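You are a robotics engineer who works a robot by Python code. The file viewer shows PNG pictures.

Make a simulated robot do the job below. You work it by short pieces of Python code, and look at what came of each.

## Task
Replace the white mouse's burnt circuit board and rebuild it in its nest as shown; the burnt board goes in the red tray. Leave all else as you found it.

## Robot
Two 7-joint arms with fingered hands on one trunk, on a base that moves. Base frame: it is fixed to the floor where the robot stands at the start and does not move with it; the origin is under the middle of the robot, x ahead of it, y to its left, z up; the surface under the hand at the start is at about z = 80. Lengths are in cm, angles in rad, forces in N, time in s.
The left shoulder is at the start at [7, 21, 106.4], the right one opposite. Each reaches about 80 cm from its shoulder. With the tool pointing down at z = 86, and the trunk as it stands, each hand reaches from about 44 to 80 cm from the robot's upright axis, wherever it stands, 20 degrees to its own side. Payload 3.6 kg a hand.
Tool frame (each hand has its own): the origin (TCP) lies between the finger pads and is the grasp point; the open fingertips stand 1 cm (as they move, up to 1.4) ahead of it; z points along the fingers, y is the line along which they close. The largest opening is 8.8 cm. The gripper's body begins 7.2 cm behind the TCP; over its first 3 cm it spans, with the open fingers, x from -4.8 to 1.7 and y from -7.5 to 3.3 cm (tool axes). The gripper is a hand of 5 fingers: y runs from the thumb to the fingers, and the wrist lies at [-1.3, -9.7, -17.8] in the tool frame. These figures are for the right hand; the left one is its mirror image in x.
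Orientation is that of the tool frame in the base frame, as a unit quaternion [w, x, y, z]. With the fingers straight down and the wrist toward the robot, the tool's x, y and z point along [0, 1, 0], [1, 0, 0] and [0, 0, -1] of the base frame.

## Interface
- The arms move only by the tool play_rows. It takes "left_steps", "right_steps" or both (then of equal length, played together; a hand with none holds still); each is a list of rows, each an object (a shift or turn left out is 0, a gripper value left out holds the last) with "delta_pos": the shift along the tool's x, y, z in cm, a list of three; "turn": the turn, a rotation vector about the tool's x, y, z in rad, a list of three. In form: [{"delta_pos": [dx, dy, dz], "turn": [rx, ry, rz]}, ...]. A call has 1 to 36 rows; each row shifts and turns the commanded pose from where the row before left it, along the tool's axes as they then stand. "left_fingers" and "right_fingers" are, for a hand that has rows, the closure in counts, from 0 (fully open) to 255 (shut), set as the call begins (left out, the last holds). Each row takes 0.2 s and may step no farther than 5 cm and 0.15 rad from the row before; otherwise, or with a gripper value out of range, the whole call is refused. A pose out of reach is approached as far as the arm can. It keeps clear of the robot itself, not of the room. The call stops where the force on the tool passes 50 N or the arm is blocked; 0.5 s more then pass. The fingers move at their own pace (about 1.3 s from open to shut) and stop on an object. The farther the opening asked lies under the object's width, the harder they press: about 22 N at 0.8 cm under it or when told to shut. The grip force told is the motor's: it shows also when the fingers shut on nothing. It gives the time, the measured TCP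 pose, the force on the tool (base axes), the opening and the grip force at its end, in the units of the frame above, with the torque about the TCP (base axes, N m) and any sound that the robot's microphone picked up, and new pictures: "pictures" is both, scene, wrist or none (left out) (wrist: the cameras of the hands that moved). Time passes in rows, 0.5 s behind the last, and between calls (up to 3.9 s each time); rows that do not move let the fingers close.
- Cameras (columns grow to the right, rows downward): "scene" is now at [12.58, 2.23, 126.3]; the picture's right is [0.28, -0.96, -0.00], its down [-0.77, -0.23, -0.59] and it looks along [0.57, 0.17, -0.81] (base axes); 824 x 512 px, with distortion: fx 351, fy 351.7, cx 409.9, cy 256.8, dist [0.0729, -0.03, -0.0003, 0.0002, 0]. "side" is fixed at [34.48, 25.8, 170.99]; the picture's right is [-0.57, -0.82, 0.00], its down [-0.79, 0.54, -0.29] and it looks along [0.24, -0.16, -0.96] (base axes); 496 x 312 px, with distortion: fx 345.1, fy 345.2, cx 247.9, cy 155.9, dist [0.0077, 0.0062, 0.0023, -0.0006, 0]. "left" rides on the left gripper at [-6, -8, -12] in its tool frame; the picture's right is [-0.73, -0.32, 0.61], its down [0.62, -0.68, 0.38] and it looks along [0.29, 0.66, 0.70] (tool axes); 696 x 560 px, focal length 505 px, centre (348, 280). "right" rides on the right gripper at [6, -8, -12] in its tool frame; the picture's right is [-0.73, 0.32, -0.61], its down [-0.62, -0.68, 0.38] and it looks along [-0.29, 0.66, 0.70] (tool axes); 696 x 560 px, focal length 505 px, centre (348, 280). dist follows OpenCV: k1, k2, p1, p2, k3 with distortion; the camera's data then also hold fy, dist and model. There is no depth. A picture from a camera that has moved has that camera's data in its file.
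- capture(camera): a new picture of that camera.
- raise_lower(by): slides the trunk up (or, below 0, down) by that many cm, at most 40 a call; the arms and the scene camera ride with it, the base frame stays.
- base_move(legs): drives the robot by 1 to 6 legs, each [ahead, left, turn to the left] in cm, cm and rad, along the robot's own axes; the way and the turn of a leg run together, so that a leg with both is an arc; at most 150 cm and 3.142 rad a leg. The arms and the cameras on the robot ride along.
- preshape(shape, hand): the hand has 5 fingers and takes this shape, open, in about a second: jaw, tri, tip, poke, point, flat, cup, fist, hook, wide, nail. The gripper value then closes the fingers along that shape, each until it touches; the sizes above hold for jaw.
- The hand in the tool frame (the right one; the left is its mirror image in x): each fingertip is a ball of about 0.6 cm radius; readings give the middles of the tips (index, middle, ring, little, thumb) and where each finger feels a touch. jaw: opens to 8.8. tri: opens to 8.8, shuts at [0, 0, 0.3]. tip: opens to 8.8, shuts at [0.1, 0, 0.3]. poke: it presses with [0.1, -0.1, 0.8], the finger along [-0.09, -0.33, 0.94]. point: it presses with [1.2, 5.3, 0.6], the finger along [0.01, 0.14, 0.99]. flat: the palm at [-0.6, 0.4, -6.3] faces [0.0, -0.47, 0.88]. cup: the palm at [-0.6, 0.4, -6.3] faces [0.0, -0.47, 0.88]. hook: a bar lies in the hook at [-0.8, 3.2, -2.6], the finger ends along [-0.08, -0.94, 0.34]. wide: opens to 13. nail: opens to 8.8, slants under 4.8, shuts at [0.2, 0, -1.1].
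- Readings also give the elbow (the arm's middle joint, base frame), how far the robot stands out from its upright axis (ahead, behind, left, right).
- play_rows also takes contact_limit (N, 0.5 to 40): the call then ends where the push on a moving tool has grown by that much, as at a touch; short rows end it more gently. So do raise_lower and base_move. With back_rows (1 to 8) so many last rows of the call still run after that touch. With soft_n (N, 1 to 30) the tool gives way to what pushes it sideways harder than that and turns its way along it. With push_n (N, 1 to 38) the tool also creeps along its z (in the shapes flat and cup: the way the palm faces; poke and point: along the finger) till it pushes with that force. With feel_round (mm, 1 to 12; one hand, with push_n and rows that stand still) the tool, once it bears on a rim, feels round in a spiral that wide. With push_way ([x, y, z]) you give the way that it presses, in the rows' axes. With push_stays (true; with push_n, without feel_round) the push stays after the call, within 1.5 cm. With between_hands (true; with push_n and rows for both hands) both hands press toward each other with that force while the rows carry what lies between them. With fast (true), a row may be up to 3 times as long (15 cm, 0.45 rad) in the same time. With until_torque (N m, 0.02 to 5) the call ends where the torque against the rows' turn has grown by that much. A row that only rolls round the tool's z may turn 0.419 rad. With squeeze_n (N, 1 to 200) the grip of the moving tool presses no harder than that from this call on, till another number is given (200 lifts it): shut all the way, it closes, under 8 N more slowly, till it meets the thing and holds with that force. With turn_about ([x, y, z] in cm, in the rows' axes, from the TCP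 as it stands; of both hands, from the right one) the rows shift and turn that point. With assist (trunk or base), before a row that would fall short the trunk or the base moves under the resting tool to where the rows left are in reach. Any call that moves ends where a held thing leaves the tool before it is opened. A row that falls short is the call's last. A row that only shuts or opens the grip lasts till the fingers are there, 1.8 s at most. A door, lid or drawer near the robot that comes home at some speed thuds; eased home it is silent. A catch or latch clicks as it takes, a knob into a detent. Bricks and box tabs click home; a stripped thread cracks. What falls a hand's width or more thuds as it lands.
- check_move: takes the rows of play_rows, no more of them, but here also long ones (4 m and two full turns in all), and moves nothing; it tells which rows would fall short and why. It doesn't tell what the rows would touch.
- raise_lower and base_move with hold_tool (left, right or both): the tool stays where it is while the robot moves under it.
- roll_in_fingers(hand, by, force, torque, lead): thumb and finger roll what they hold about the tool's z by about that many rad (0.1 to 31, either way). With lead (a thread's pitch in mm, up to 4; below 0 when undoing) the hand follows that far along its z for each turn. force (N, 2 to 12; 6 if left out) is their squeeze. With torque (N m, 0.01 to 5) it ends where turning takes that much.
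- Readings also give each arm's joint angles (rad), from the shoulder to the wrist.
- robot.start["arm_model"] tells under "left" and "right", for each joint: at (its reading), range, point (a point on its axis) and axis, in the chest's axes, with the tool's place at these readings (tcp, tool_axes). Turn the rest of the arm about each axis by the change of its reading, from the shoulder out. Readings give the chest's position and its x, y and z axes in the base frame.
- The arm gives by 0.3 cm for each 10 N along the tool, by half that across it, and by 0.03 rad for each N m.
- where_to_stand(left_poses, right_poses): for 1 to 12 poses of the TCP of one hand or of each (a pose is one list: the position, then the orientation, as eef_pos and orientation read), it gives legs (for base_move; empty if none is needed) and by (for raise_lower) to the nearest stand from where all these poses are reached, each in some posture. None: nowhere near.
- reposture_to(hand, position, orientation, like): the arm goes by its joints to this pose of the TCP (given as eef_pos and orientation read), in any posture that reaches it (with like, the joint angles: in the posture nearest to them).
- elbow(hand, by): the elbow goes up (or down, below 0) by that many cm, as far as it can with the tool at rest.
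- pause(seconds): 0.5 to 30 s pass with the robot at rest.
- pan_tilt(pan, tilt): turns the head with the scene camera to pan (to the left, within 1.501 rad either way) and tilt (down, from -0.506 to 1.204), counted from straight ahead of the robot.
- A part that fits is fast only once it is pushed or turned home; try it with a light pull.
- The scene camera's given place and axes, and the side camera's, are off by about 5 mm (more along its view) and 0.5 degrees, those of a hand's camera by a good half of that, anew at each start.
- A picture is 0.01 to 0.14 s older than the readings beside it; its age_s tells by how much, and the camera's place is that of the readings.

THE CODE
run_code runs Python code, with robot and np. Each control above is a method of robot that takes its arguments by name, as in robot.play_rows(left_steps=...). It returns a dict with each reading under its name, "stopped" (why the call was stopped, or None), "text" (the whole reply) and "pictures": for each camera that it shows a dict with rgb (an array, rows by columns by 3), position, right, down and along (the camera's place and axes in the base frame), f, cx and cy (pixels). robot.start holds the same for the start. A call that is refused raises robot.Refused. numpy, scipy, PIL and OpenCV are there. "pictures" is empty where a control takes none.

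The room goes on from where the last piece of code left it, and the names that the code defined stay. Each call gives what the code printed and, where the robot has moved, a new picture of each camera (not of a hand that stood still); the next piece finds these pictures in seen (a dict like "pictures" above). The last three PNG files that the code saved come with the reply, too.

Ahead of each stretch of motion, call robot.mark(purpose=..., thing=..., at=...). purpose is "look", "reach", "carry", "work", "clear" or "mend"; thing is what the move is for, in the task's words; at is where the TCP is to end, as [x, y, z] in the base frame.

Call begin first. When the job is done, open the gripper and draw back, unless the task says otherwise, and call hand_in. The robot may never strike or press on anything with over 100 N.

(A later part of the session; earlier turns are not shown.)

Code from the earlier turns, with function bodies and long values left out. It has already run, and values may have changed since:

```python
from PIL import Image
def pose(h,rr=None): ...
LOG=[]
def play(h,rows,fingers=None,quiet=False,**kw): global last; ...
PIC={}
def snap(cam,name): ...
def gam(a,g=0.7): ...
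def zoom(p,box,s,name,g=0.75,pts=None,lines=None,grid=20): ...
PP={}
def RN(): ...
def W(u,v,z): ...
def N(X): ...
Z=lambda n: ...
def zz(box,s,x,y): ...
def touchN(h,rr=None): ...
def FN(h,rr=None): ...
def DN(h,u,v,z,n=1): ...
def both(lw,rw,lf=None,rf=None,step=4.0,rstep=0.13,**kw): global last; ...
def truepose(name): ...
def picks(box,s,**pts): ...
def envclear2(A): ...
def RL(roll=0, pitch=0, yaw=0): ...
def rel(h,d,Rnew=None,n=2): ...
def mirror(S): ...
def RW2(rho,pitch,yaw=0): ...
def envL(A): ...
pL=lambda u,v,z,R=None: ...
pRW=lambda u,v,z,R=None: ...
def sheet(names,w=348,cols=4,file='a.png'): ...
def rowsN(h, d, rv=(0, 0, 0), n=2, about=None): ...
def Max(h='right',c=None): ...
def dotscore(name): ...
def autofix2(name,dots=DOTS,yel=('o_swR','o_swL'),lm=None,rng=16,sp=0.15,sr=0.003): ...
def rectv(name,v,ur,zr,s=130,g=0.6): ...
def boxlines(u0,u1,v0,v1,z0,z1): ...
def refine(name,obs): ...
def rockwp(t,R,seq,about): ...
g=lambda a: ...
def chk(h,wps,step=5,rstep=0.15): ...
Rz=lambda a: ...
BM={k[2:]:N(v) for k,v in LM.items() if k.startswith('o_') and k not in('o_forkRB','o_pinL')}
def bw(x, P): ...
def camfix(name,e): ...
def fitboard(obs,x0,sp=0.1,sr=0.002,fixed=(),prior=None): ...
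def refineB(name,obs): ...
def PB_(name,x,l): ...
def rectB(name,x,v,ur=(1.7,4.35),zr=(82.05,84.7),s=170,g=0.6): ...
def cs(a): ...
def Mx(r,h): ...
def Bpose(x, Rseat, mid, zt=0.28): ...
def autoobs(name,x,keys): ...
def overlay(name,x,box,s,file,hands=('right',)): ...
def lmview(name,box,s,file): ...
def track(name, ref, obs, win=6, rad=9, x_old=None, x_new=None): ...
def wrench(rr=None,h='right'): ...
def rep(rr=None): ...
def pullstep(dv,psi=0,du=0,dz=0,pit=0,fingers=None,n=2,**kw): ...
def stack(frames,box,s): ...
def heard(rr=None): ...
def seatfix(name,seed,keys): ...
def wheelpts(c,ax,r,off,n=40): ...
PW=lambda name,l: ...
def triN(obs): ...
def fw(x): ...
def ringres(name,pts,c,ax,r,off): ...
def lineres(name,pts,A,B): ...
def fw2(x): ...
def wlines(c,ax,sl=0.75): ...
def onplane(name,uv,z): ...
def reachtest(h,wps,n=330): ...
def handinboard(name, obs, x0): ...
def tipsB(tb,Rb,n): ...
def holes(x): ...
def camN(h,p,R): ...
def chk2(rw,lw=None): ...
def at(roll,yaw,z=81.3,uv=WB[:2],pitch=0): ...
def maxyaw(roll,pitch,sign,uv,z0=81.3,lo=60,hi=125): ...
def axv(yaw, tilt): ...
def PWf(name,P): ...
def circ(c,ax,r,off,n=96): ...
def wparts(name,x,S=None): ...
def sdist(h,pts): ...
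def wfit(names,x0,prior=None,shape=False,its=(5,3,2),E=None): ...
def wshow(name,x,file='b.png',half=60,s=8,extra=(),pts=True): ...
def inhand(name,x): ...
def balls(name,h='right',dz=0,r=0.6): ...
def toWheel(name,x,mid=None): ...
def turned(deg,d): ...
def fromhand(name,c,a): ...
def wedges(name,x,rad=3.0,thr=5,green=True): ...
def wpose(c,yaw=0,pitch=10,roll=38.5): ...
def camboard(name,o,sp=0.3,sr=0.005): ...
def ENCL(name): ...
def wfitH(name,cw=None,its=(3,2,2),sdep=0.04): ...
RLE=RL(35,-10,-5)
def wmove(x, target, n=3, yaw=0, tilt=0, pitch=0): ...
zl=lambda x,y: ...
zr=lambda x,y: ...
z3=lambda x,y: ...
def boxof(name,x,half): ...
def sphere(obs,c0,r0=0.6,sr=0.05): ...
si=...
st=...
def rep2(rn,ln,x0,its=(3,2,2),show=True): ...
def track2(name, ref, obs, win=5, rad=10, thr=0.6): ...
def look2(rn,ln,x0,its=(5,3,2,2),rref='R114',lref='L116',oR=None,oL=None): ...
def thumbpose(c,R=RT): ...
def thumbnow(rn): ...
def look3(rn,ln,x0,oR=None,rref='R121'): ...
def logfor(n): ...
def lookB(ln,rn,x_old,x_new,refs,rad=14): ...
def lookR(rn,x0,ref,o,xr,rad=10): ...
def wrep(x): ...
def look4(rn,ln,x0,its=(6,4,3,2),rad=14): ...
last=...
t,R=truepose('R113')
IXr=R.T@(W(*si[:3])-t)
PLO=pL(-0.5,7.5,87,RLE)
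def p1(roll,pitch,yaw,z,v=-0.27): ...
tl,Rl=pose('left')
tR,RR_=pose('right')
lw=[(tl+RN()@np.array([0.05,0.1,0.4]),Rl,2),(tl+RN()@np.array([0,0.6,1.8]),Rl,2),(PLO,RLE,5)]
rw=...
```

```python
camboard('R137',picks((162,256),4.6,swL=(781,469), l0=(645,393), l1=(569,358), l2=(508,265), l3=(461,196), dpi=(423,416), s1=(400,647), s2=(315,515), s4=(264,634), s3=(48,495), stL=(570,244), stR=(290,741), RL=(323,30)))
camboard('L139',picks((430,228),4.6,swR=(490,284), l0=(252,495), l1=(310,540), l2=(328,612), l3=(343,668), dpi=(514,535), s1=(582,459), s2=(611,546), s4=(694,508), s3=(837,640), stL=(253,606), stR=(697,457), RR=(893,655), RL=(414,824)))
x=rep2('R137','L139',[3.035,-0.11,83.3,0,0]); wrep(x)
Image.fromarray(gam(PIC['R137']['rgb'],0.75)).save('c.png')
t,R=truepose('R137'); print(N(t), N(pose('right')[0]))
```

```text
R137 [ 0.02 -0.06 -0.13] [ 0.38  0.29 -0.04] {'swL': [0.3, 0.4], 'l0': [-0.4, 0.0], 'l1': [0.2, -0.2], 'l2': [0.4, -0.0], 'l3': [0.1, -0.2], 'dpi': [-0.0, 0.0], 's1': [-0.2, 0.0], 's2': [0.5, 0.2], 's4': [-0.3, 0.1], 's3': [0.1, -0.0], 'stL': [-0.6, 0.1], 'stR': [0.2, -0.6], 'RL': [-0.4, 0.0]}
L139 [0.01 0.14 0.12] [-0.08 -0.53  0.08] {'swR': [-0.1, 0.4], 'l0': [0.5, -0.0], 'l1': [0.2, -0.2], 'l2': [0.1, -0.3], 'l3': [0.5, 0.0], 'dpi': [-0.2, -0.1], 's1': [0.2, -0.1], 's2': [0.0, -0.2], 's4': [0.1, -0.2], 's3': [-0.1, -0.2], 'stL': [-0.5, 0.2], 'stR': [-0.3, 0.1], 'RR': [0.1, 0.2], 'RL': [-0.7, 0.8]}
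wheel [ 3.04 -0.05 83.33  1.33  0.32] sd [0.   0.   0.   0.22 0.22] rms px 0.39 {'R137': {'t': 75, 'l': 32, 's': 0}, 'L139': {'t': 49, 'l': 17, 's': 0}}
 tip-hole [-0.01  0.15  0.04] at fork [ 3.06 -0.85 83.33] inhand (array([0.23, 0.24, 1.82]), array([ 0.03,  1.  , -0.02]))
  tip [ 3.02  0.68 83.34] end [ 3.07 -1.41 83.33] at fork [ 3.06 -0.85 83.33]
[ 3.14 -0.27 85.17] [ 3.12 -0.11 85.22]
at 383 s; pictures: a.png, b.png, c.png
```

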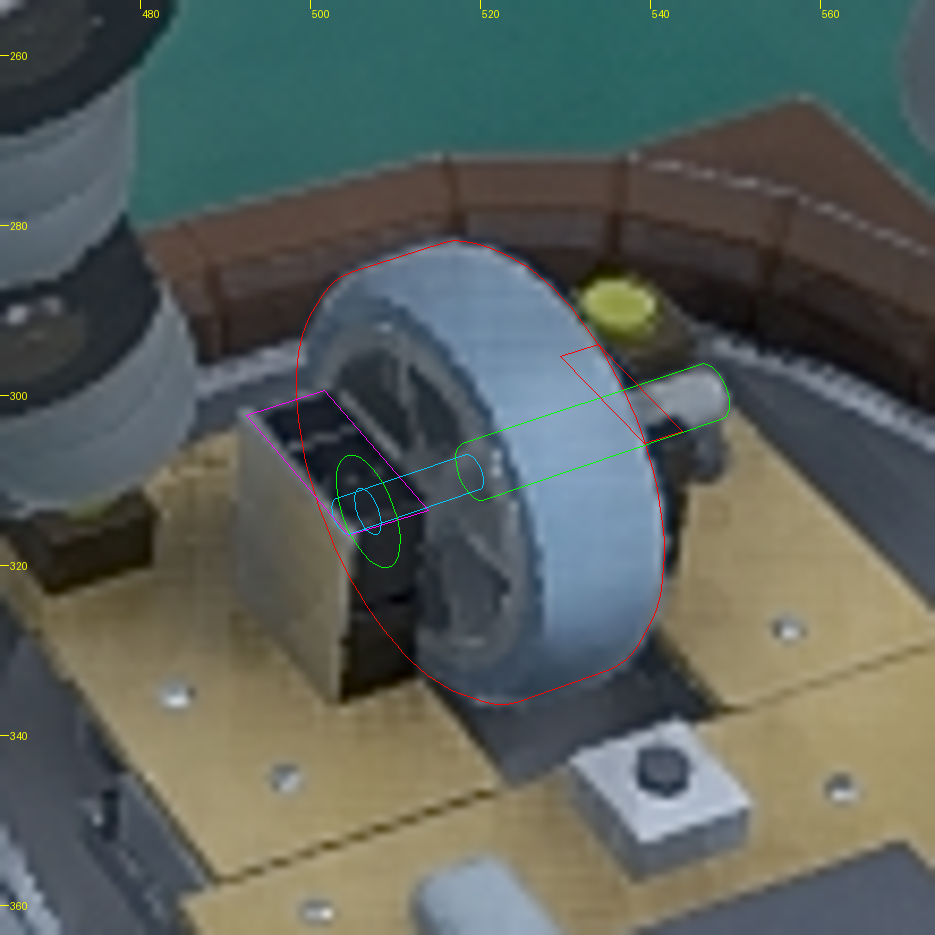

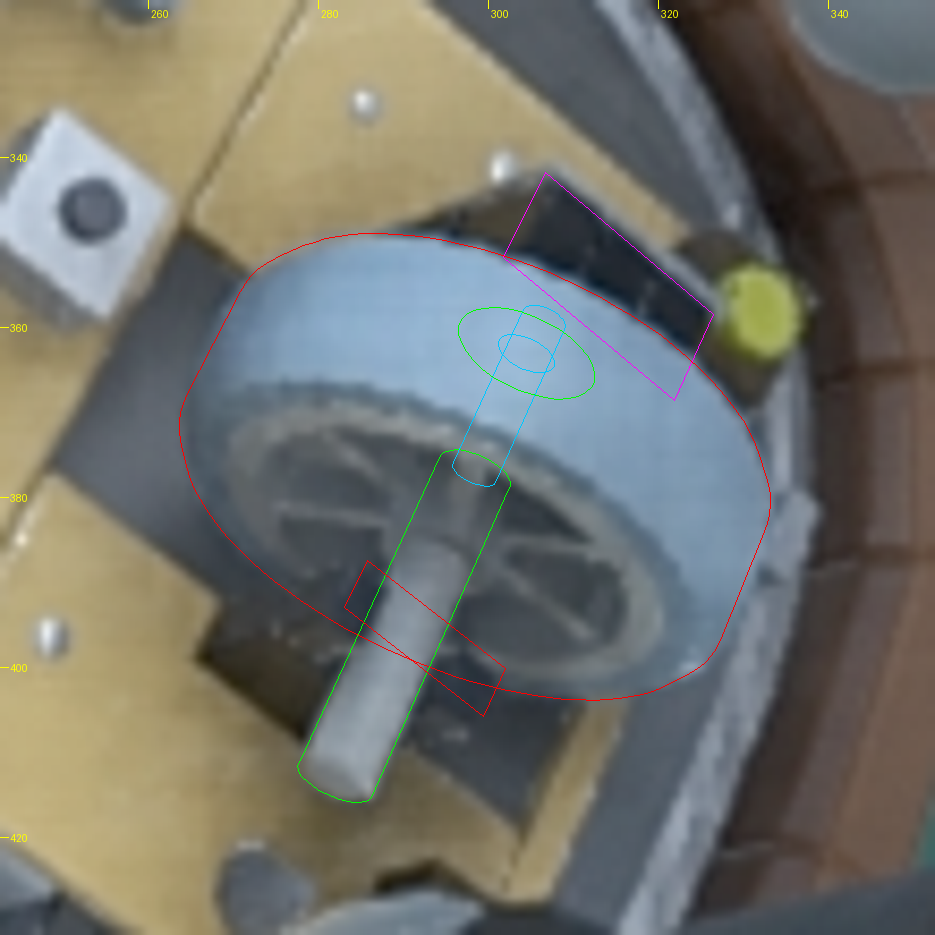

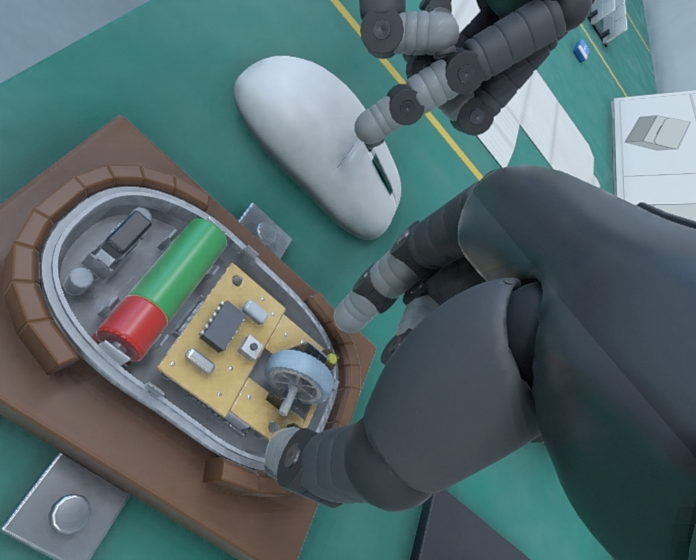

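```python
t,R=pose('right')
for dz in (-1.4,-1.5):
    print(reachtest('right',[(t+RN()@np.array([0,0.03,dz]),R)]))
for pit in (-3,3):
    Rn=RW2(-4,pit,90); print(pit,(RN().T@Rn).round(2).tolist(), reachtest('right',[(t+RN()@np.array([0,0.03,-1.45]),Rn)]))
tt,Rt=truepose('R137')
print((RN().T@Rt).round(3)); 
for nm,p in dict(index=(0.14,2.15,0.40),thumb=(0.10,-2.25,0.25)).items(): print(nm,N(tt+Rt@np.array(p)).round(2))
print(robot.start['arm_model']['right'])
```

```text
every row is in reach
every row is in reach
-3 [[-1.0, 0.0, 0.07], [0.0, 1.0, 0.05], [-0.07, 0.05, -1.0]] every row is in reach
3 [[-1.0, 0.0, 0.07], [-0.0, 1.0, -0.05], [-0.07, -0.05, -1.0]] every row is in reach
[[-1.    0.01  0.07]
 [ 0.01  1.   -0.01]
 [-0.07 -0.01 -1.  ]]
index [ 3.05  1.87 84.73]
thumb [ 3.05 -2.53 84.94]
{'at': [1.94657, 0.72676, -1.62577, 1.88478, -1.83923, 1.41249, -1.95651], 'range': [[-1.15192, 2.96706], [-0.40143, 2.56563], [-2.56563, 2.56563], [0.03491, 2.51327], [-2.86234, 2.86234], [-1.41372, 1.41372], [-3.00197, 3.00197]], 'point': [[6.72, -14.3, 0.02], [6.72, -21.09, 0.02], [13.11, -27.21, 2.56], [29.88, -39.31, 9.04], [36.02, -31.96, 10.91], [43.76, -13.84, 12.89], [47.09, -13.84, 8.51]], 'axis': [[0.0, -1.0, -0.0006], [0.3695, 0.0006, -0.9292], [0.6944, -0.6647, 0.2757], [-0.335, 0.0405, 0.9414], [0.3913, 0.9148, 0.0999], [-0.7376, 0.3766, -0.5605], [0.6052, 0.0004, -0.7961]], 'slides': [False, False, False, False, False, False, False], 'tcp': [53.53, -12.57, -4.85], 'tool_axes': [[0.0001, 1.0, 0.0006], [1.0, -0.0001, 0.0042], [0.0042, 0.0006, -1.0]]}
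at 383 s; pictures: scene, side
```

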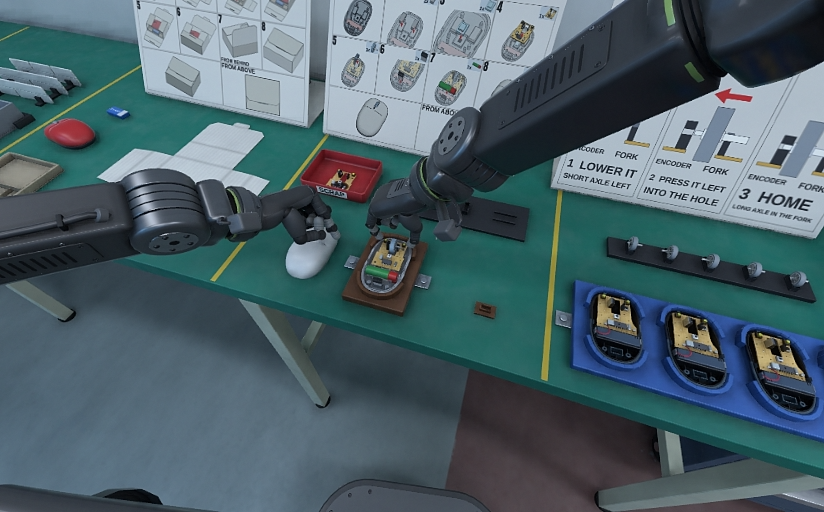

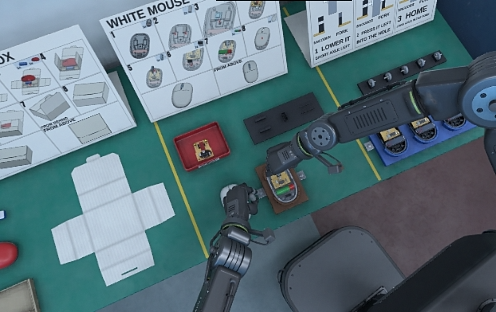

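```python
robot.mark(purpose='reach',thing='wheel',at=[float(a) for a in W(3.1,-0.2,83.8)])
# level: turn about nest u by +3 deg raises the left (index) tip
rows=rowsN('right',(0,0.06,-1.36),(3,0,0),n=6,about=(3.05,-0.33,84.83))
play('right',rows+Z(2),172,contact_limit=4,quiet=True); rep()
snap('right','R138');snap('left','L140')
Image.fromarray(gam(PIC['R138']['rgb'],0.75)).save('c.png')
uv=PWf('R138',[(3,0,83.3)])[0];bR=(int(uv[0])-130,int(uv[1])-110);zoom(PIC['R138'],(*bR,bR[0]+220,bR[1]+220),4.6,'a.png')
uv=PWf('L140',[(3,0,83.3)])[0];bL=(int(uv[0])-100,int(uv[1])-90);zoom(PIC['L140'],(*bL,bL[0]+220,bL[1]+220),4.6,'b.png');print(bR,bL)
```

```text
F [-0.   0.3  0.4] Mmid [ 1.   1.1 -3. ] gap 2.88 grip 0.0 I [ 3.27  2.07 83.61] T [ 3.24 -2.15 83.6 ] | touch [] | L [ 0.1 -0.2  0.1] [] None
(189, 264) (422, 223)
at 385 s; pictures: scene, right, side, c.png, a.png, b.png
```

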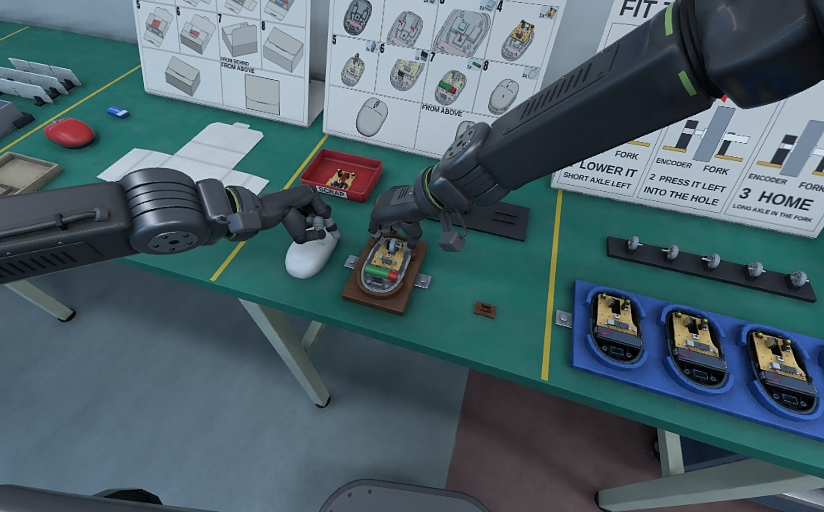

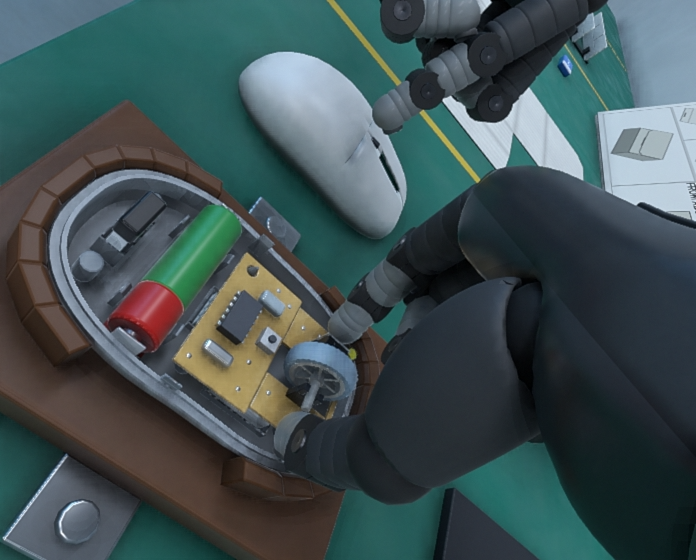

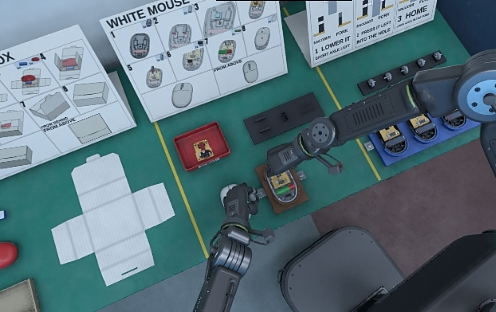

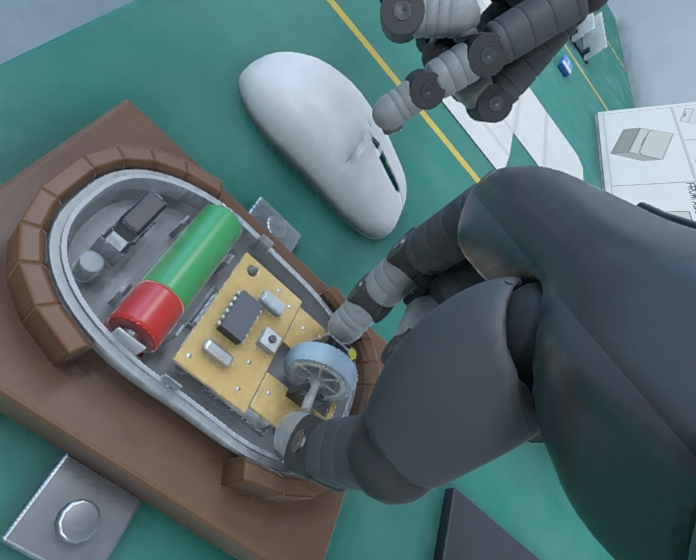

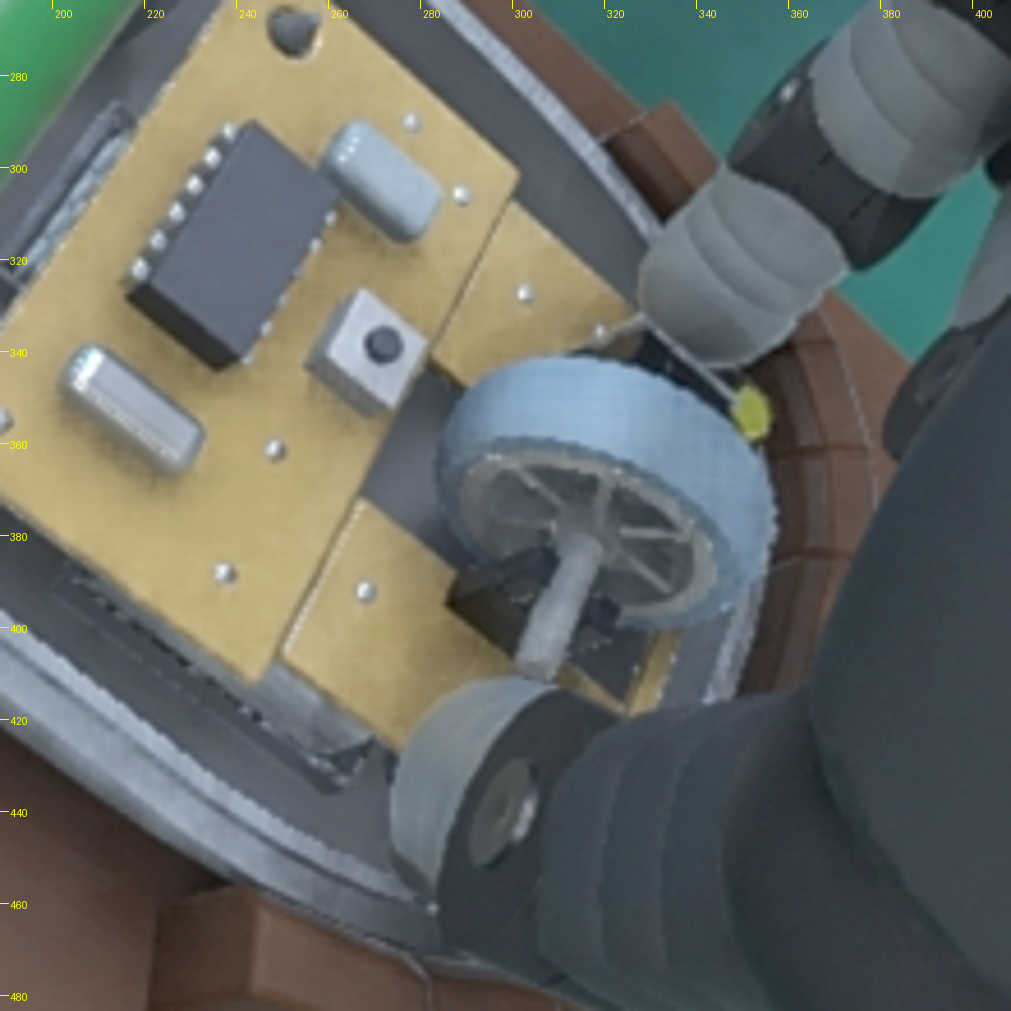

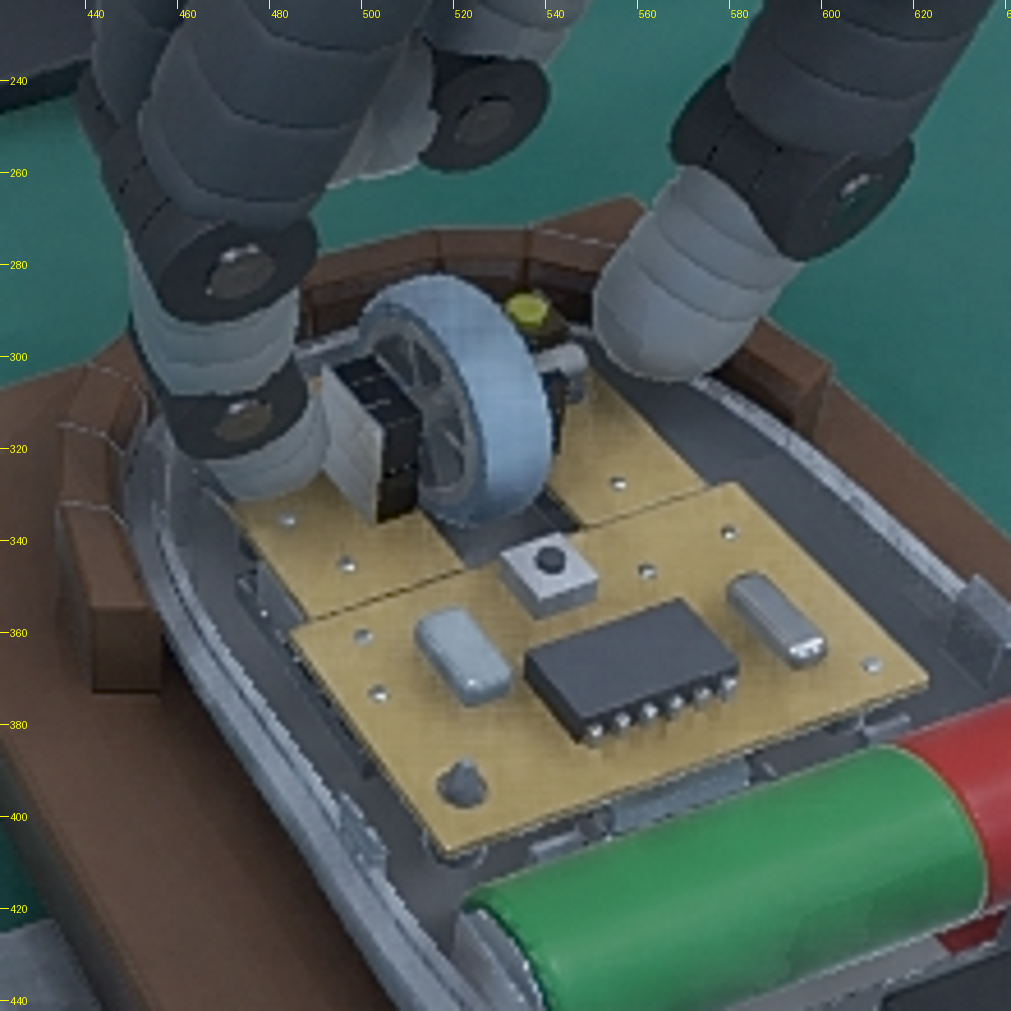

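```python
camboard('R138',picks(bR,4.6,swL=(752,412), l0=(600,332), l1=(525,293), l2=(461,194), l3=(411,122), dpi=(383,345), s1=(366,591), s2=(275,450), s4=(225,572), s3=(3,420), stL=(518,175), stR=(255,683)))
camboard('L140',picks(bL,4.6,swR=(527,308), l0=(288,520), l1=(347,565), l2=(363,636), l3=(379,694), dpi=(550,559), s1=(618,484), s2=(647,571), s4=(730,532), s3=(872,664), stL=(290,631), stR=(733,481), RR=(929,680), RL=(450,849)))
x=rep2('R138','L140',[3.035,-0.07,83.3,0,0],show=False); wrep(x)
tt,Rt=truepose('R138')
for nm,p in dict(index=(0.14,1.8,0.40),thumb=(0.10,-2.1,0.25)).items(): print(nm,N(tt+Rt@np.array(p)).round(2))
print(last['right_fingertips'])
cI=sphere({'R138':[zz(bR,4.6,*p) for p in [(640,285),(650,320),(680,350),(720,367),(760,360)]],'L140':[zz(bL,4.6,*p) for p in [(215,478),(250,498),(290,490),(320,462),(330,430)]]},[3.1,1.6,83.4])
cT=sphere({'L140':[zz(bL,4.6,*p) for p in [(594,305),(600,335),(625,365),(660,381),(700,376)]],'R138':[zz(bR,4.6,*p) for p in [(391,800),(405,745),(440,703),(490,681)]]},[3.1,-2.2,83.5])
```

```text
R138 [ 0.16  0.03 -0.21] [ 0.27  0.38 -0.1 ] {'swL': [-1.0, -0.1], 'l0': [0.0, -0.0], 'l1': [0.1, -0.1], 'l2': [0.2, 0.2], 'l3': [0.0, -0.1], 'dpi': [0.3, -0.1], 's1': [-0.3, -0.3], 's2': [0.3, -0.1], 's4': [-0.1, 0.2], 's3': [-0.7, -0.1], 'stL': [-0.1, 0.4], 'stR': [0.3, 0.3]}
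L140 [0.06 0.08 0.07] [ 0.02 -0.37 -0.03] {'swR': [-0.3, 0.5], 'l0': [0.6, -0.1], 'l1': [0.0, -0.2], 'l2': [0.3, -0.1], 'l3': [0.5, -0.2], 'dpi': [-0.2, 0.1], 's1': [0.2, -0.2], 's2': [0.0, -0.3], 's4': [0.1, -0.1], 's3': [-0.0, -0.1], 'stL': [-0.6, 0.2], 'stR': [-0.3, 0.1], 'RR': [0.1, 0.1], 'RL': [-0.8, 0.8]}
wheel [ 3.04 -0.06 83.34  1.59  0.5 ] sd [0.   0.   0.   0.2  0.26] rms px 0.41 {'R138': {'t': 74, 'l': 27, 's': 0}, 'L140': {'t': 51, 'l': 17, 's': 0}}
 tip-hole [-0.02  0.15  0.05] at fork [ 3.06 -0.85 83.33] inhand (array([0.19, 0.11, 0.56]), array([0.03, 1.  , 0.03]))
  tip [ 3.02  0.67 83.35] end [ 3.08 -1.41 83.33] at fork [ 3.06 -0.85 83.33]
index [ 3.08  1.63 83.58]
thumb [ 3.11 -2.28 83.56]
[[-0.01, 2.13, 0.41], [-0.75, -0.31, -4.0], [-2.11, -0.69, -4.58], [-3.12, -0.72, -5.22], [0.01, -2.09, 0.21]]
[ 3.1   1.83 83.66  0.6 ] [ 0.01  0.   -0.02  0.    0.01 -0.01  0.02 -0.01 -0.01  0.    0.  ]
[ 3.06 -2.34 83.54  0.64] [ 0.01 -0.   -0.01  0.01  0.01  0.   -0.01 -0.01  0.01  0.02]
at 385 s; pictures: none, as the robot has not moved
```

```python
robot.mark(purpose='work',thing='wheel',at=[float(a) for a in W(3.1,-0.2,83.7)])
play('right',DN('right',-0.03,0.0,-0.14,2)+Z(1),quiet=True); rep()
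play('right',Z(6),255,squeeze_n=7,quiet=True); rep()
def look(rn,ln):
    global bR,bL
    snap('right',rn);snap('left',ln)
    uv=PWf(rn,[(3,0,83.3)])[0];bR=(int(uv[0])-130,int(uv[1])-110);zoom(PIC[rn],(*bR,bR[0]+220,bR[1]+220),4.6,'a.png')
    uv=PWf(ln,[(3,0,83.3)])[0];bL=(int(uv[0])-100,int(uv[1])-90);zoom(PIC[ln],(*bL,bL[0]+220,bL[1]+220),4.6,'b.png');print(bR,bL)
oR=picks(bR,4.6,l0=(600,332), l1=(525,293), l2=(461,194), l3=(411,122), dpi=(383,345), s1=(366,591), s2=(275,450), s4=(225,572), stL=(518,175), stR=(255,683))
oL=picks(bL,4.6,swR=(527,308), l0=(288,520), l1=(347,565), l2=(363,636), l3=(379,694), dpi=(550,559), s1=(618,484), s2=(647,571), s4=(730,532), s3=(872,664), stL=(290,631), stR=(733,481), RR=(929,680), RL=(450,849))
def meas(rn,ln,x0=None,show=False):
    global x
    a=track2(rn,'R138',oR);b=track2(ln,'L140',oL)
    camboard(rn,a);camboard(ln,b)
    x=rep2(rn,ln,x if x0 is None else x0,show=show);wrep(x)
    tt,Rt=truepose(rn);print('TCP',N(tt).round(2))
look('R139','L141');meas('R139','L141')
```

```text
F [-0.3  0.6  0.5] Mmid [ 1.2 -1.9  3. ] gap 2.88 grip 0.0 I [ 3.26  2.07 83.45] T [ 3.23 -2.15 83.43] | touch [] | L [-0.1 -0.3  0. ] [] None
F [ 0.7 -0.   0.4] Mmid [-1.1 -0.9 -3.2] gap 1.69 grip 5.8 I [ 3.33  1.41 83.4 ] T [ 3.3  -1.72 83.51] | touch [(0, [-0.13, -0.32, 0.08]), (4, [-0.08, 0.48, -0.15])] | L [-0.  -0.1  0. ] [] None
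(193, 257) (422, 222)
R139 [ 0.34 -0.07  0.14] [0.12 1.38 0.32] {'l1': [-0.3, 0.1], 'dpi': [0.2, -0.1], 's1': [0.1, 0.1], 's2': [-0.1, -0.3], 's4': [0.0, 0.1]}
L141 [-0.39  0.59  0.15] [-0.55 -1.07  1.87] {'l0': [0.5, 0.1], 'l1': [0.1, -0.2], 'l2': [0.0, 0.2], 'dpi': [0.1, -0.0], 's1': [0.0, -0.2], 's2': [-0.3, -0.3], 's4': [0.5, 0.1], 's3': [-0.2, -0.4], 'stR': [-0.2, 0.1], 'RR': [0.2, 0.1], 'RL': [-0.5, 0.3]}
wheel [ 3.09 -0.   83.42  5.63 -6.66] sd [0.01 0.01 0.01 0.58 1.02] rms px 0.73 {'R139': {'t': 36, 'l': 0, 's': 0}, 'L141': {'t': 35, 'l': 1, 's': 0}}
 tip-hole [-0.02  0.2   0.04] at fork [ 3.17 -0.85 83.52] inhand (array([0.15, 0.04, 0.14]), array([0.09, 0.99, 0.14]))
  tip [ 3.02  0.72 83.34] end [ 3.22 -1.34 83.58] at fork [ 3.17 -0.85 83.52]
TCP [ 3.23 -0.04 83.57]
at 389 s; pictures: scene, right, side, a.png, b.png
```

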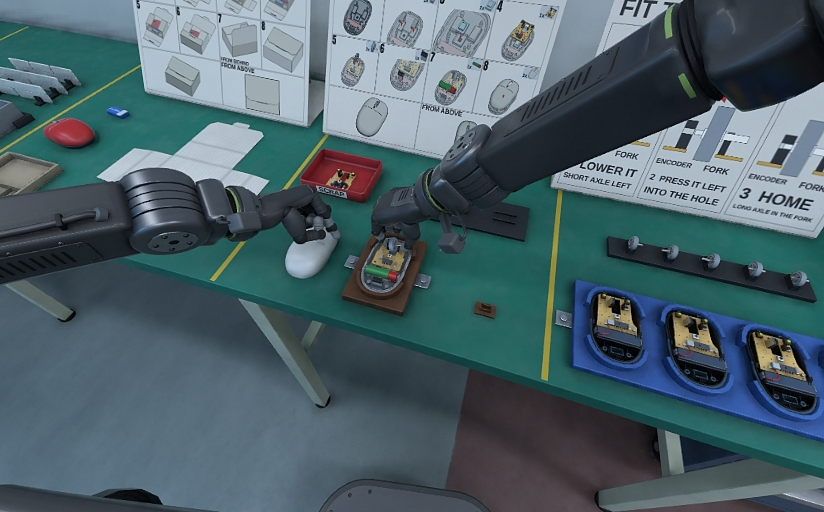

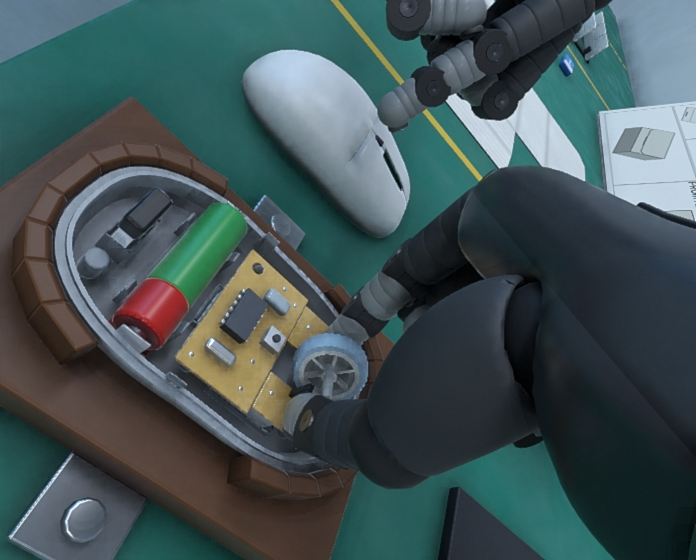

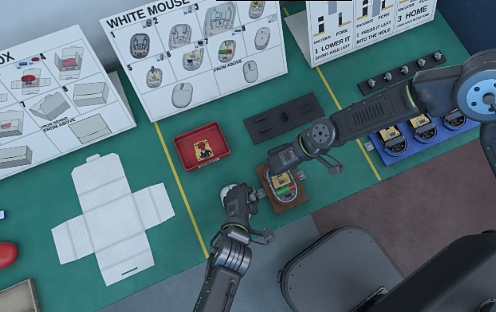

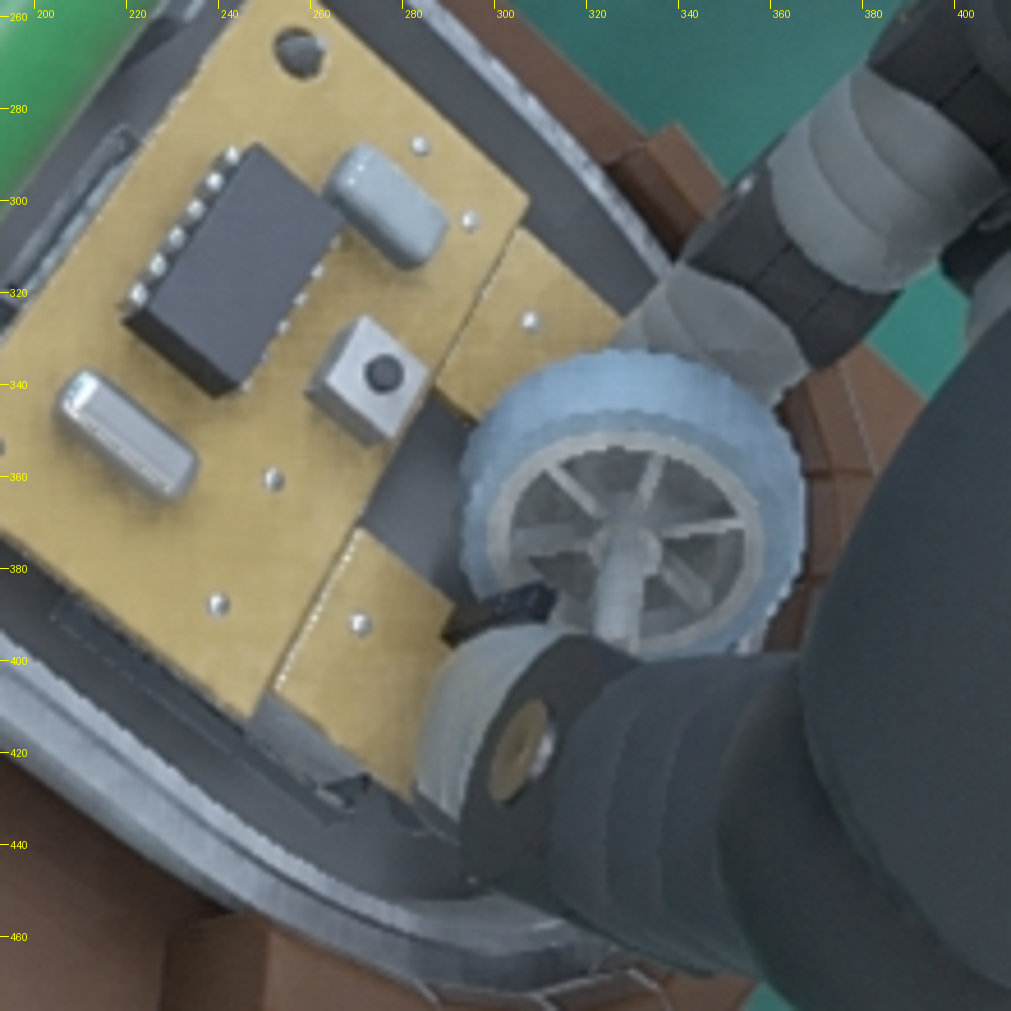

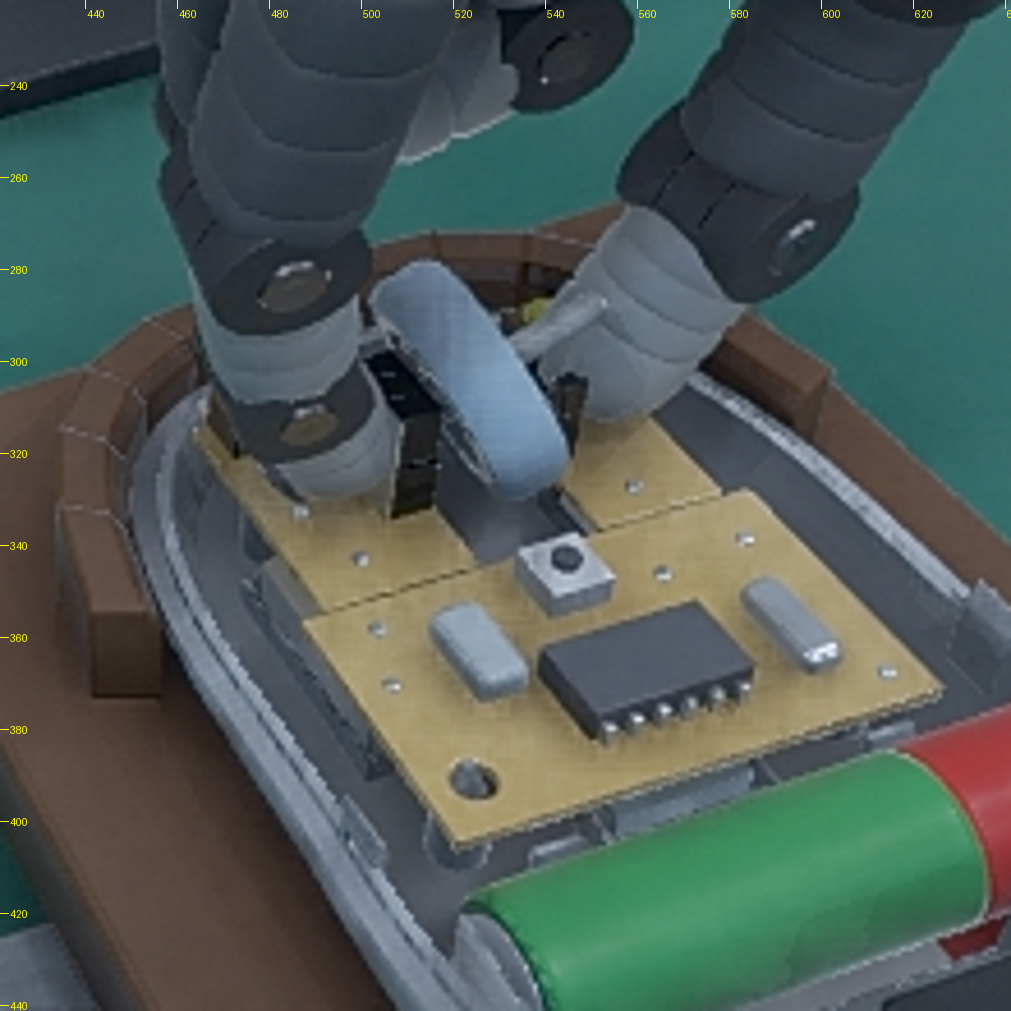

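```python
camboard('R139',picks(bR,4.6, l1=(530,321), l2=(469,219), l3=(420,145), dpi=(384,373), s1=(360,624), s2=(273,479), s4=(218,604), stL=(528,202), stR=(248,718)))
for x0 in ([3.15,-0.1,83.5,12,-25],[3.2,-0.05,83.55,18,-22]):
    x=wfit(['R139','L141'],x0,its=(8,5,3,2));wrep(x)
wshow('L141',x,'a.png',half=55,s=8.5,extra=ENCL('L141'),pts=False);wshow('R139',x,'b.png',half=55,s=8.5,extra=ENCL('R139'),pts=False)
print(last['right_fingertips'],touchN('right'))
```

```text
R139 [ 0.25 -0.24  0.19] [0.65 1.21 1.21] {'l1': [0.4, 0.0], 'l2': [-0.0, 0.3], 'l3': [-0.3, -0.2], 'dpi': [0.5, -0.0], 's1': [0.1, -0.1], 's2': [0.1, -0.2], 's4': [-0.1, -0.0], 'stL': [-0.4, 0.1], 'stR': [-0.1, 0.2]}
wheel [  3.02  -0.01  83.59  -1.48 -24.3 ] sd [0.   0.   0.   0.31 0.25] rms px 0.56 {'R139': {'t': 86, 'l': 0, 's': 0}, 'L141': {'t': 56, 'l': 30, 's': 2}}
  tip [ 3.04  0.65 83.29] end [ 2.99 -1.25 84.15] at fork [ 3.   -0.85 83.97]
wheel [  3.02  -0.01  83.59  -1.39 -24.29] sd [0.   0.   0.   0.33 0.25] rms px 0.57 {'R139': {'t': 85, 'l': 0, 's': 0}, 'L141': {'t': 55, 'l': 30, 's': 3}}
  tip [ 3.04  0.66 83.29] end [ 2.99 -1.24 84.15] at fork [ 3.   -0.85 83.97]
[[-0.12, 1.51, 0.4], [-0.67, -0.28, -4.91], [-2.05, -0.41, -5.49], [-3.12, -0.51, -5.86], [-0.1, -1.61, 0.14]] [(0, [3.21, 1.09, 83.48], [-0.13, -0.32, 0.08]), (4, [3.23, -1.24, 83.36], [-0.08, 0.48, -0.15])]
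at 389 s; pictures: a.png, b.png
```

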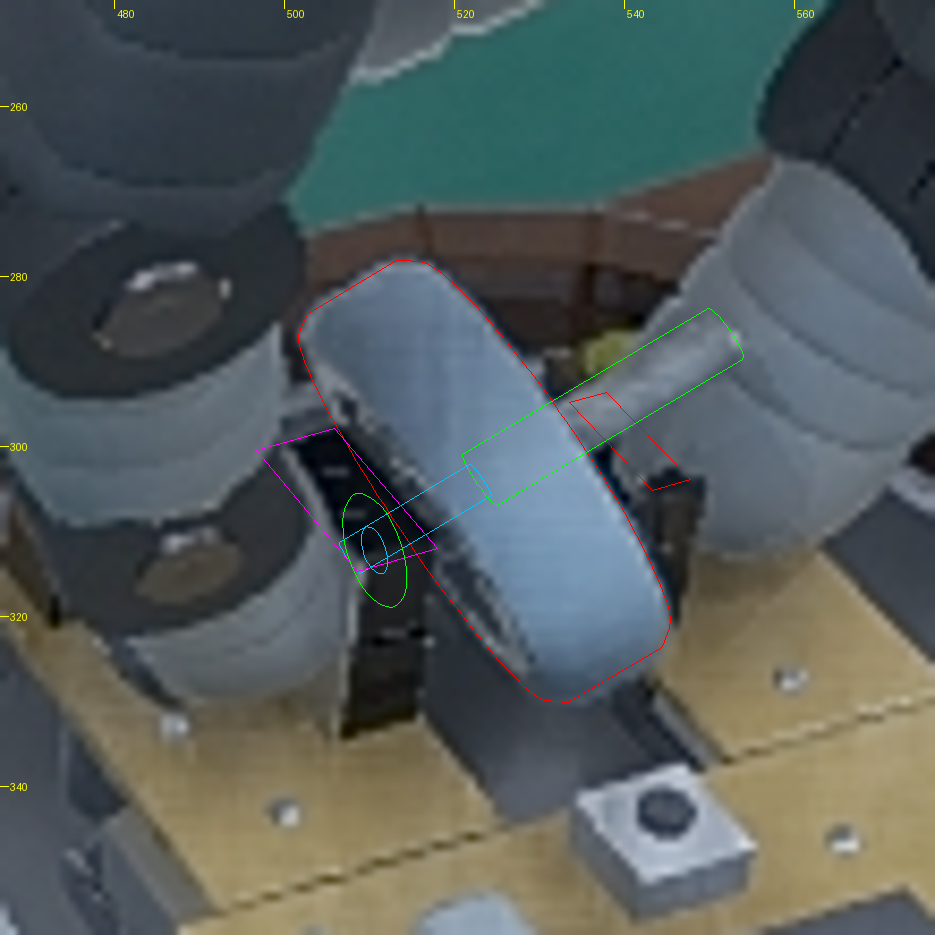

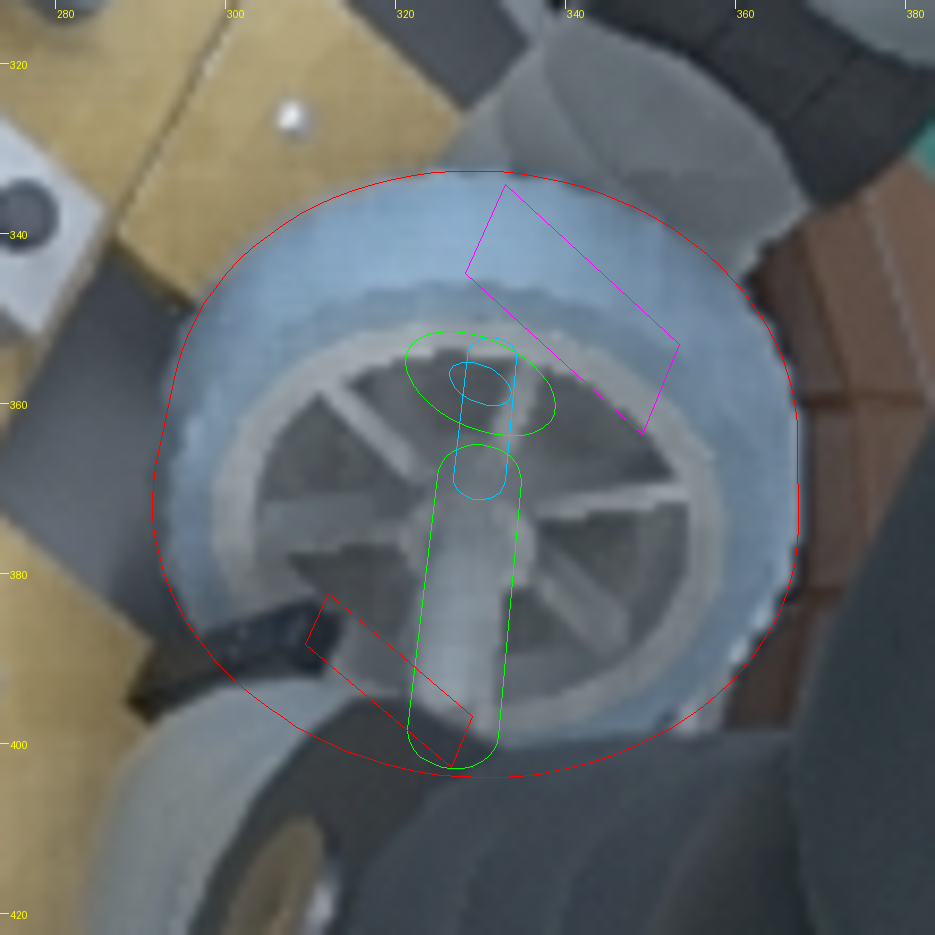

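```python
for i,r in enumerate(LOG):
    hs=[l for l in r['text'].split('\n') if 'heard' in l]
    F=FN('right',r) if 'right_contact_force' in r else np.zeros(3)
    if hs or np.linalg.norm(F)>9: print(i,r.get('t'),hs,F.round(1),r.get('right_finger_gap'),r.get('right_gripper_force'),N(pose('right',r)[0]).round(2),(r['stopped'] or '')[:60])
print(len(LOG)); print(list(PIC.keys()))
```

```text
14 32.2 [] [  1. -16.   2.] 0.0 0.0 [ 1.61 -3.84 82.17] 
15 34.8 [] [ -5.8 -14.    8.2] 0.0 0.0 [ 1.31 -2.94 82.38] 
28 54.7 [] [ 0.8 -8.4 -4.7] 0.0 0.1 [ 1.22 -3.84 82.9 ] 
29 57.3 ['heard: pop'] [  6.2 -18.7   0.6] 0.0 0.0 [ 1.47 -3.43 82.43] 
70 135.1 [] [ 1.7 16.8  4.3] 1.23 0.2 [ 2.96  0.39 83.95] 
71 136.6 [] [ 2.1 21.   5.7] 1.0 1.2 [ 2.97  0.26 83.89] 
74 141.2 [] [ 1.5 24.3  4.1] 0.98 0.1 [ 2.76 -0.04 83.8 ] 
75 143.2 [] [ 0.8 34.5  4.9] 0.81 21.9 [ 2.72 -0.   83.79] 
76 144.3 [] [-2.2 19.8  4.1] 0.74 21.8 [ 2.89 -0.03 83.93] 
77 145.4 [] [-1.9 18.3  4. ] 0.74 21.7 [ 2.88 -0.02 83.94] 
78 146.6 [] [-1.7 17.3 -5.6] 0.73 22.5 [ 2.91  0.02 83.94] 
79 147.6 [] [3.9 0.8 8.3] 0.58 22.2 [ 3.06  0.35 84.34] 
85 159.2 [] [ 0.8 10.8  3.3] 1.51 8.7 [ 3.1   0.43 83.59] 
86 161.8 [] [ 0.7 18.7  3.9] 0.82 0.8 [ 3.13  0.11 83.62] 
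90 166.6 [] [  5.  -10.3   9.3] 1.39 19.7 [ 3.05  0.34 83.83] 
115 208.9 [] [2.  9.7 5.2] 1.3 22.0 [ 3.32 -0.32 83.81] 
120 216.1 [] [ 1.2 10.1  4.5] 0.95 5.5 [ 3.12  0.54 83.89] 
121 217.2 [] [ 0.7 21.4  4.1] 0.9 6.2 [ 3.    0.28 83.78] 
122 218.7 [] [-2.2 26.9  5.6] 0.91 6.8 [ 2.99 -0.05 83.53] 
123 219.8 [] [-4.8 29.2  9.7] 0.9 7.1 [ 2.83 -0.21 83.5 ] 
128 227.5 [] [ 0.8 12.1  0.7] 1.56 3.6 [ 3.14  0.58 83.48] 
129 228.4 [] [-0.3 19.9  2. ] 1.52 6.5 [ 2.99  0.27 83.5 ] 
130 229.4 [] [-0.9 28.3  3.8] 1.52 7.2 [ 3.01  0.04 83.38] 
131 230.2 [] [-2.2 32.1  4.3] 1.3 8.0 [ 2.82 -0.55 83.19] 
185 352.8 [] [ -0.2 -10.5   2.3] 2.81 0.2 [ 5.08 -1.93 83.64] stopped in row 11 (right hand): the force on the tool change
202
['L1', 'S3', 'S0', 'S1', 'D0', 'R0', 'L0', 'L2', 'S4', 'L3', 'S5', 'L4', 'S6', 'L5', 'L6', 'S7', 'S8', 'R1', 'D1', 'R2', 'S9', 'L7', 'R3', 'S10', 'R4', 'L8', 'R5', 'L9', 'R6', 'L10', 'R7', 'L11', 'R8', 'R9', 'L12', 'R10', 'R11', 'R12', 'R13', 'R14', 'R15', 'L13', 'R16', 'R17', 'L14', 'L15', 'R18', 'R19', 'L16', 'R20', 'L17', 'S11', 'L18', 'L19', 'S12', 'R21', 'L20', 'R22', 'L21', 'R23', 'L22', 'R24', 'L23', 'R25', 'L24', 'L25', 'R26', 'R27', 'L26', 'R28', 'L27', 'L28', 'R29', 'L29', 'R30', 'L30', 'L31', 'R31', 'L32', 'L33', 'R32', 'L34', 'R33', 'L35', 'R34', 'S13', 'D2', 'L36', 'R35', 'L37', 'R36', 'L38', 'R37', 'L39', 'R38', 'L40', 'R39', 'L41', 'R40', 'L42', 'R41', 'L43', 'R42', 'L44', 'R43', 'S14', 'L45', 'R44', 'L46', 'R45', 'L47', 'R46', 'L48', 'R47', 'L49', 'R48', 'L50', 'R49', 'L51', 'R50', 'L52', 'R51', 'L53', 'R52', 'L54', 'R53', 'L55', 'R54', 'L56', 'R55', 'L57', 'R56', 'L58', 'R57', 'L59', 'R58', 'L60', 'R59', 'L61', 'R60', 'L62', 'R61', 'L63', 'R62', 'L64', 'R63', 'L65', 'R64', 'S15', 'D3', 'L66', 'R65', 'L67', 'R66', 'L68', 'R67', 'L69', 'R68', 'L70',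 'R69', 'L71', 'R70', 'L72', 'R71', 'L73', 'R72', 'L74', 'R73', 'L75', 'R74', 'L76', 'R75', 'L77', 'R76', 'L78', 'R77', 'L79', 'R78', 'L80', 'R79', 'S16', 'L81', 'R80', 'L82', 'R81', 'L83', 'R82', 'L84', 'R83', 'D4', 'S17', 'L85', 'R84', 'L86', 'R85', 'L87', 'R86', 'L88', 'R87', 'L89', 'R88', 'L90', 'R89', 'S18', 'D5', 'L91', 'R90', 'L92', 'R91', 'L93', 'R92', 'L94', 'R93', 'L95', 'R94', 'L96', 'R95', 'L97', 'R96', 'L98', 'R97', 'L99', 'R98', 'L100', 'L101', 'R99', 'L102', 'L103', 'L104', 'L105', 'L106', 'R100', 'L107', 'R101', 'L108', 'S19', 'L109', 'L110', 'L111', 'L112', 'R102', 'L113', 'R103', 'R104', 'R105', 'R106', 'R107', 'R108', 'R109', 'R110', 'R111', 'R112', 'L114', 'R113', 'L115', 'R114', 'L116', 'R115', 'L117', 'R116', 'L118', 'R117', 'L119', 'R118', 'L120', 'R119', 'L121', 'R120', 'L122', 'R121', 'L123', 'R122', 'L124', 'R123', 'L125', 'R124', 'L126', 'R125', 'L127', 'S20', 'R126', 'L128', 'R127', 'L129', 'R128', 'L130', 'R129', 'L131', 'L132', 'R130', 'L133', 'R131', 'R132', 'L134', 'R133', 'L135', 'R134', 'L136', 'R135', 'L137', 'R136', 'L138', 'R137', 'L139', 'R138', 'L140', 'R139', 'L141']
at 389 s; pictures: none, as the robot has not moved
```

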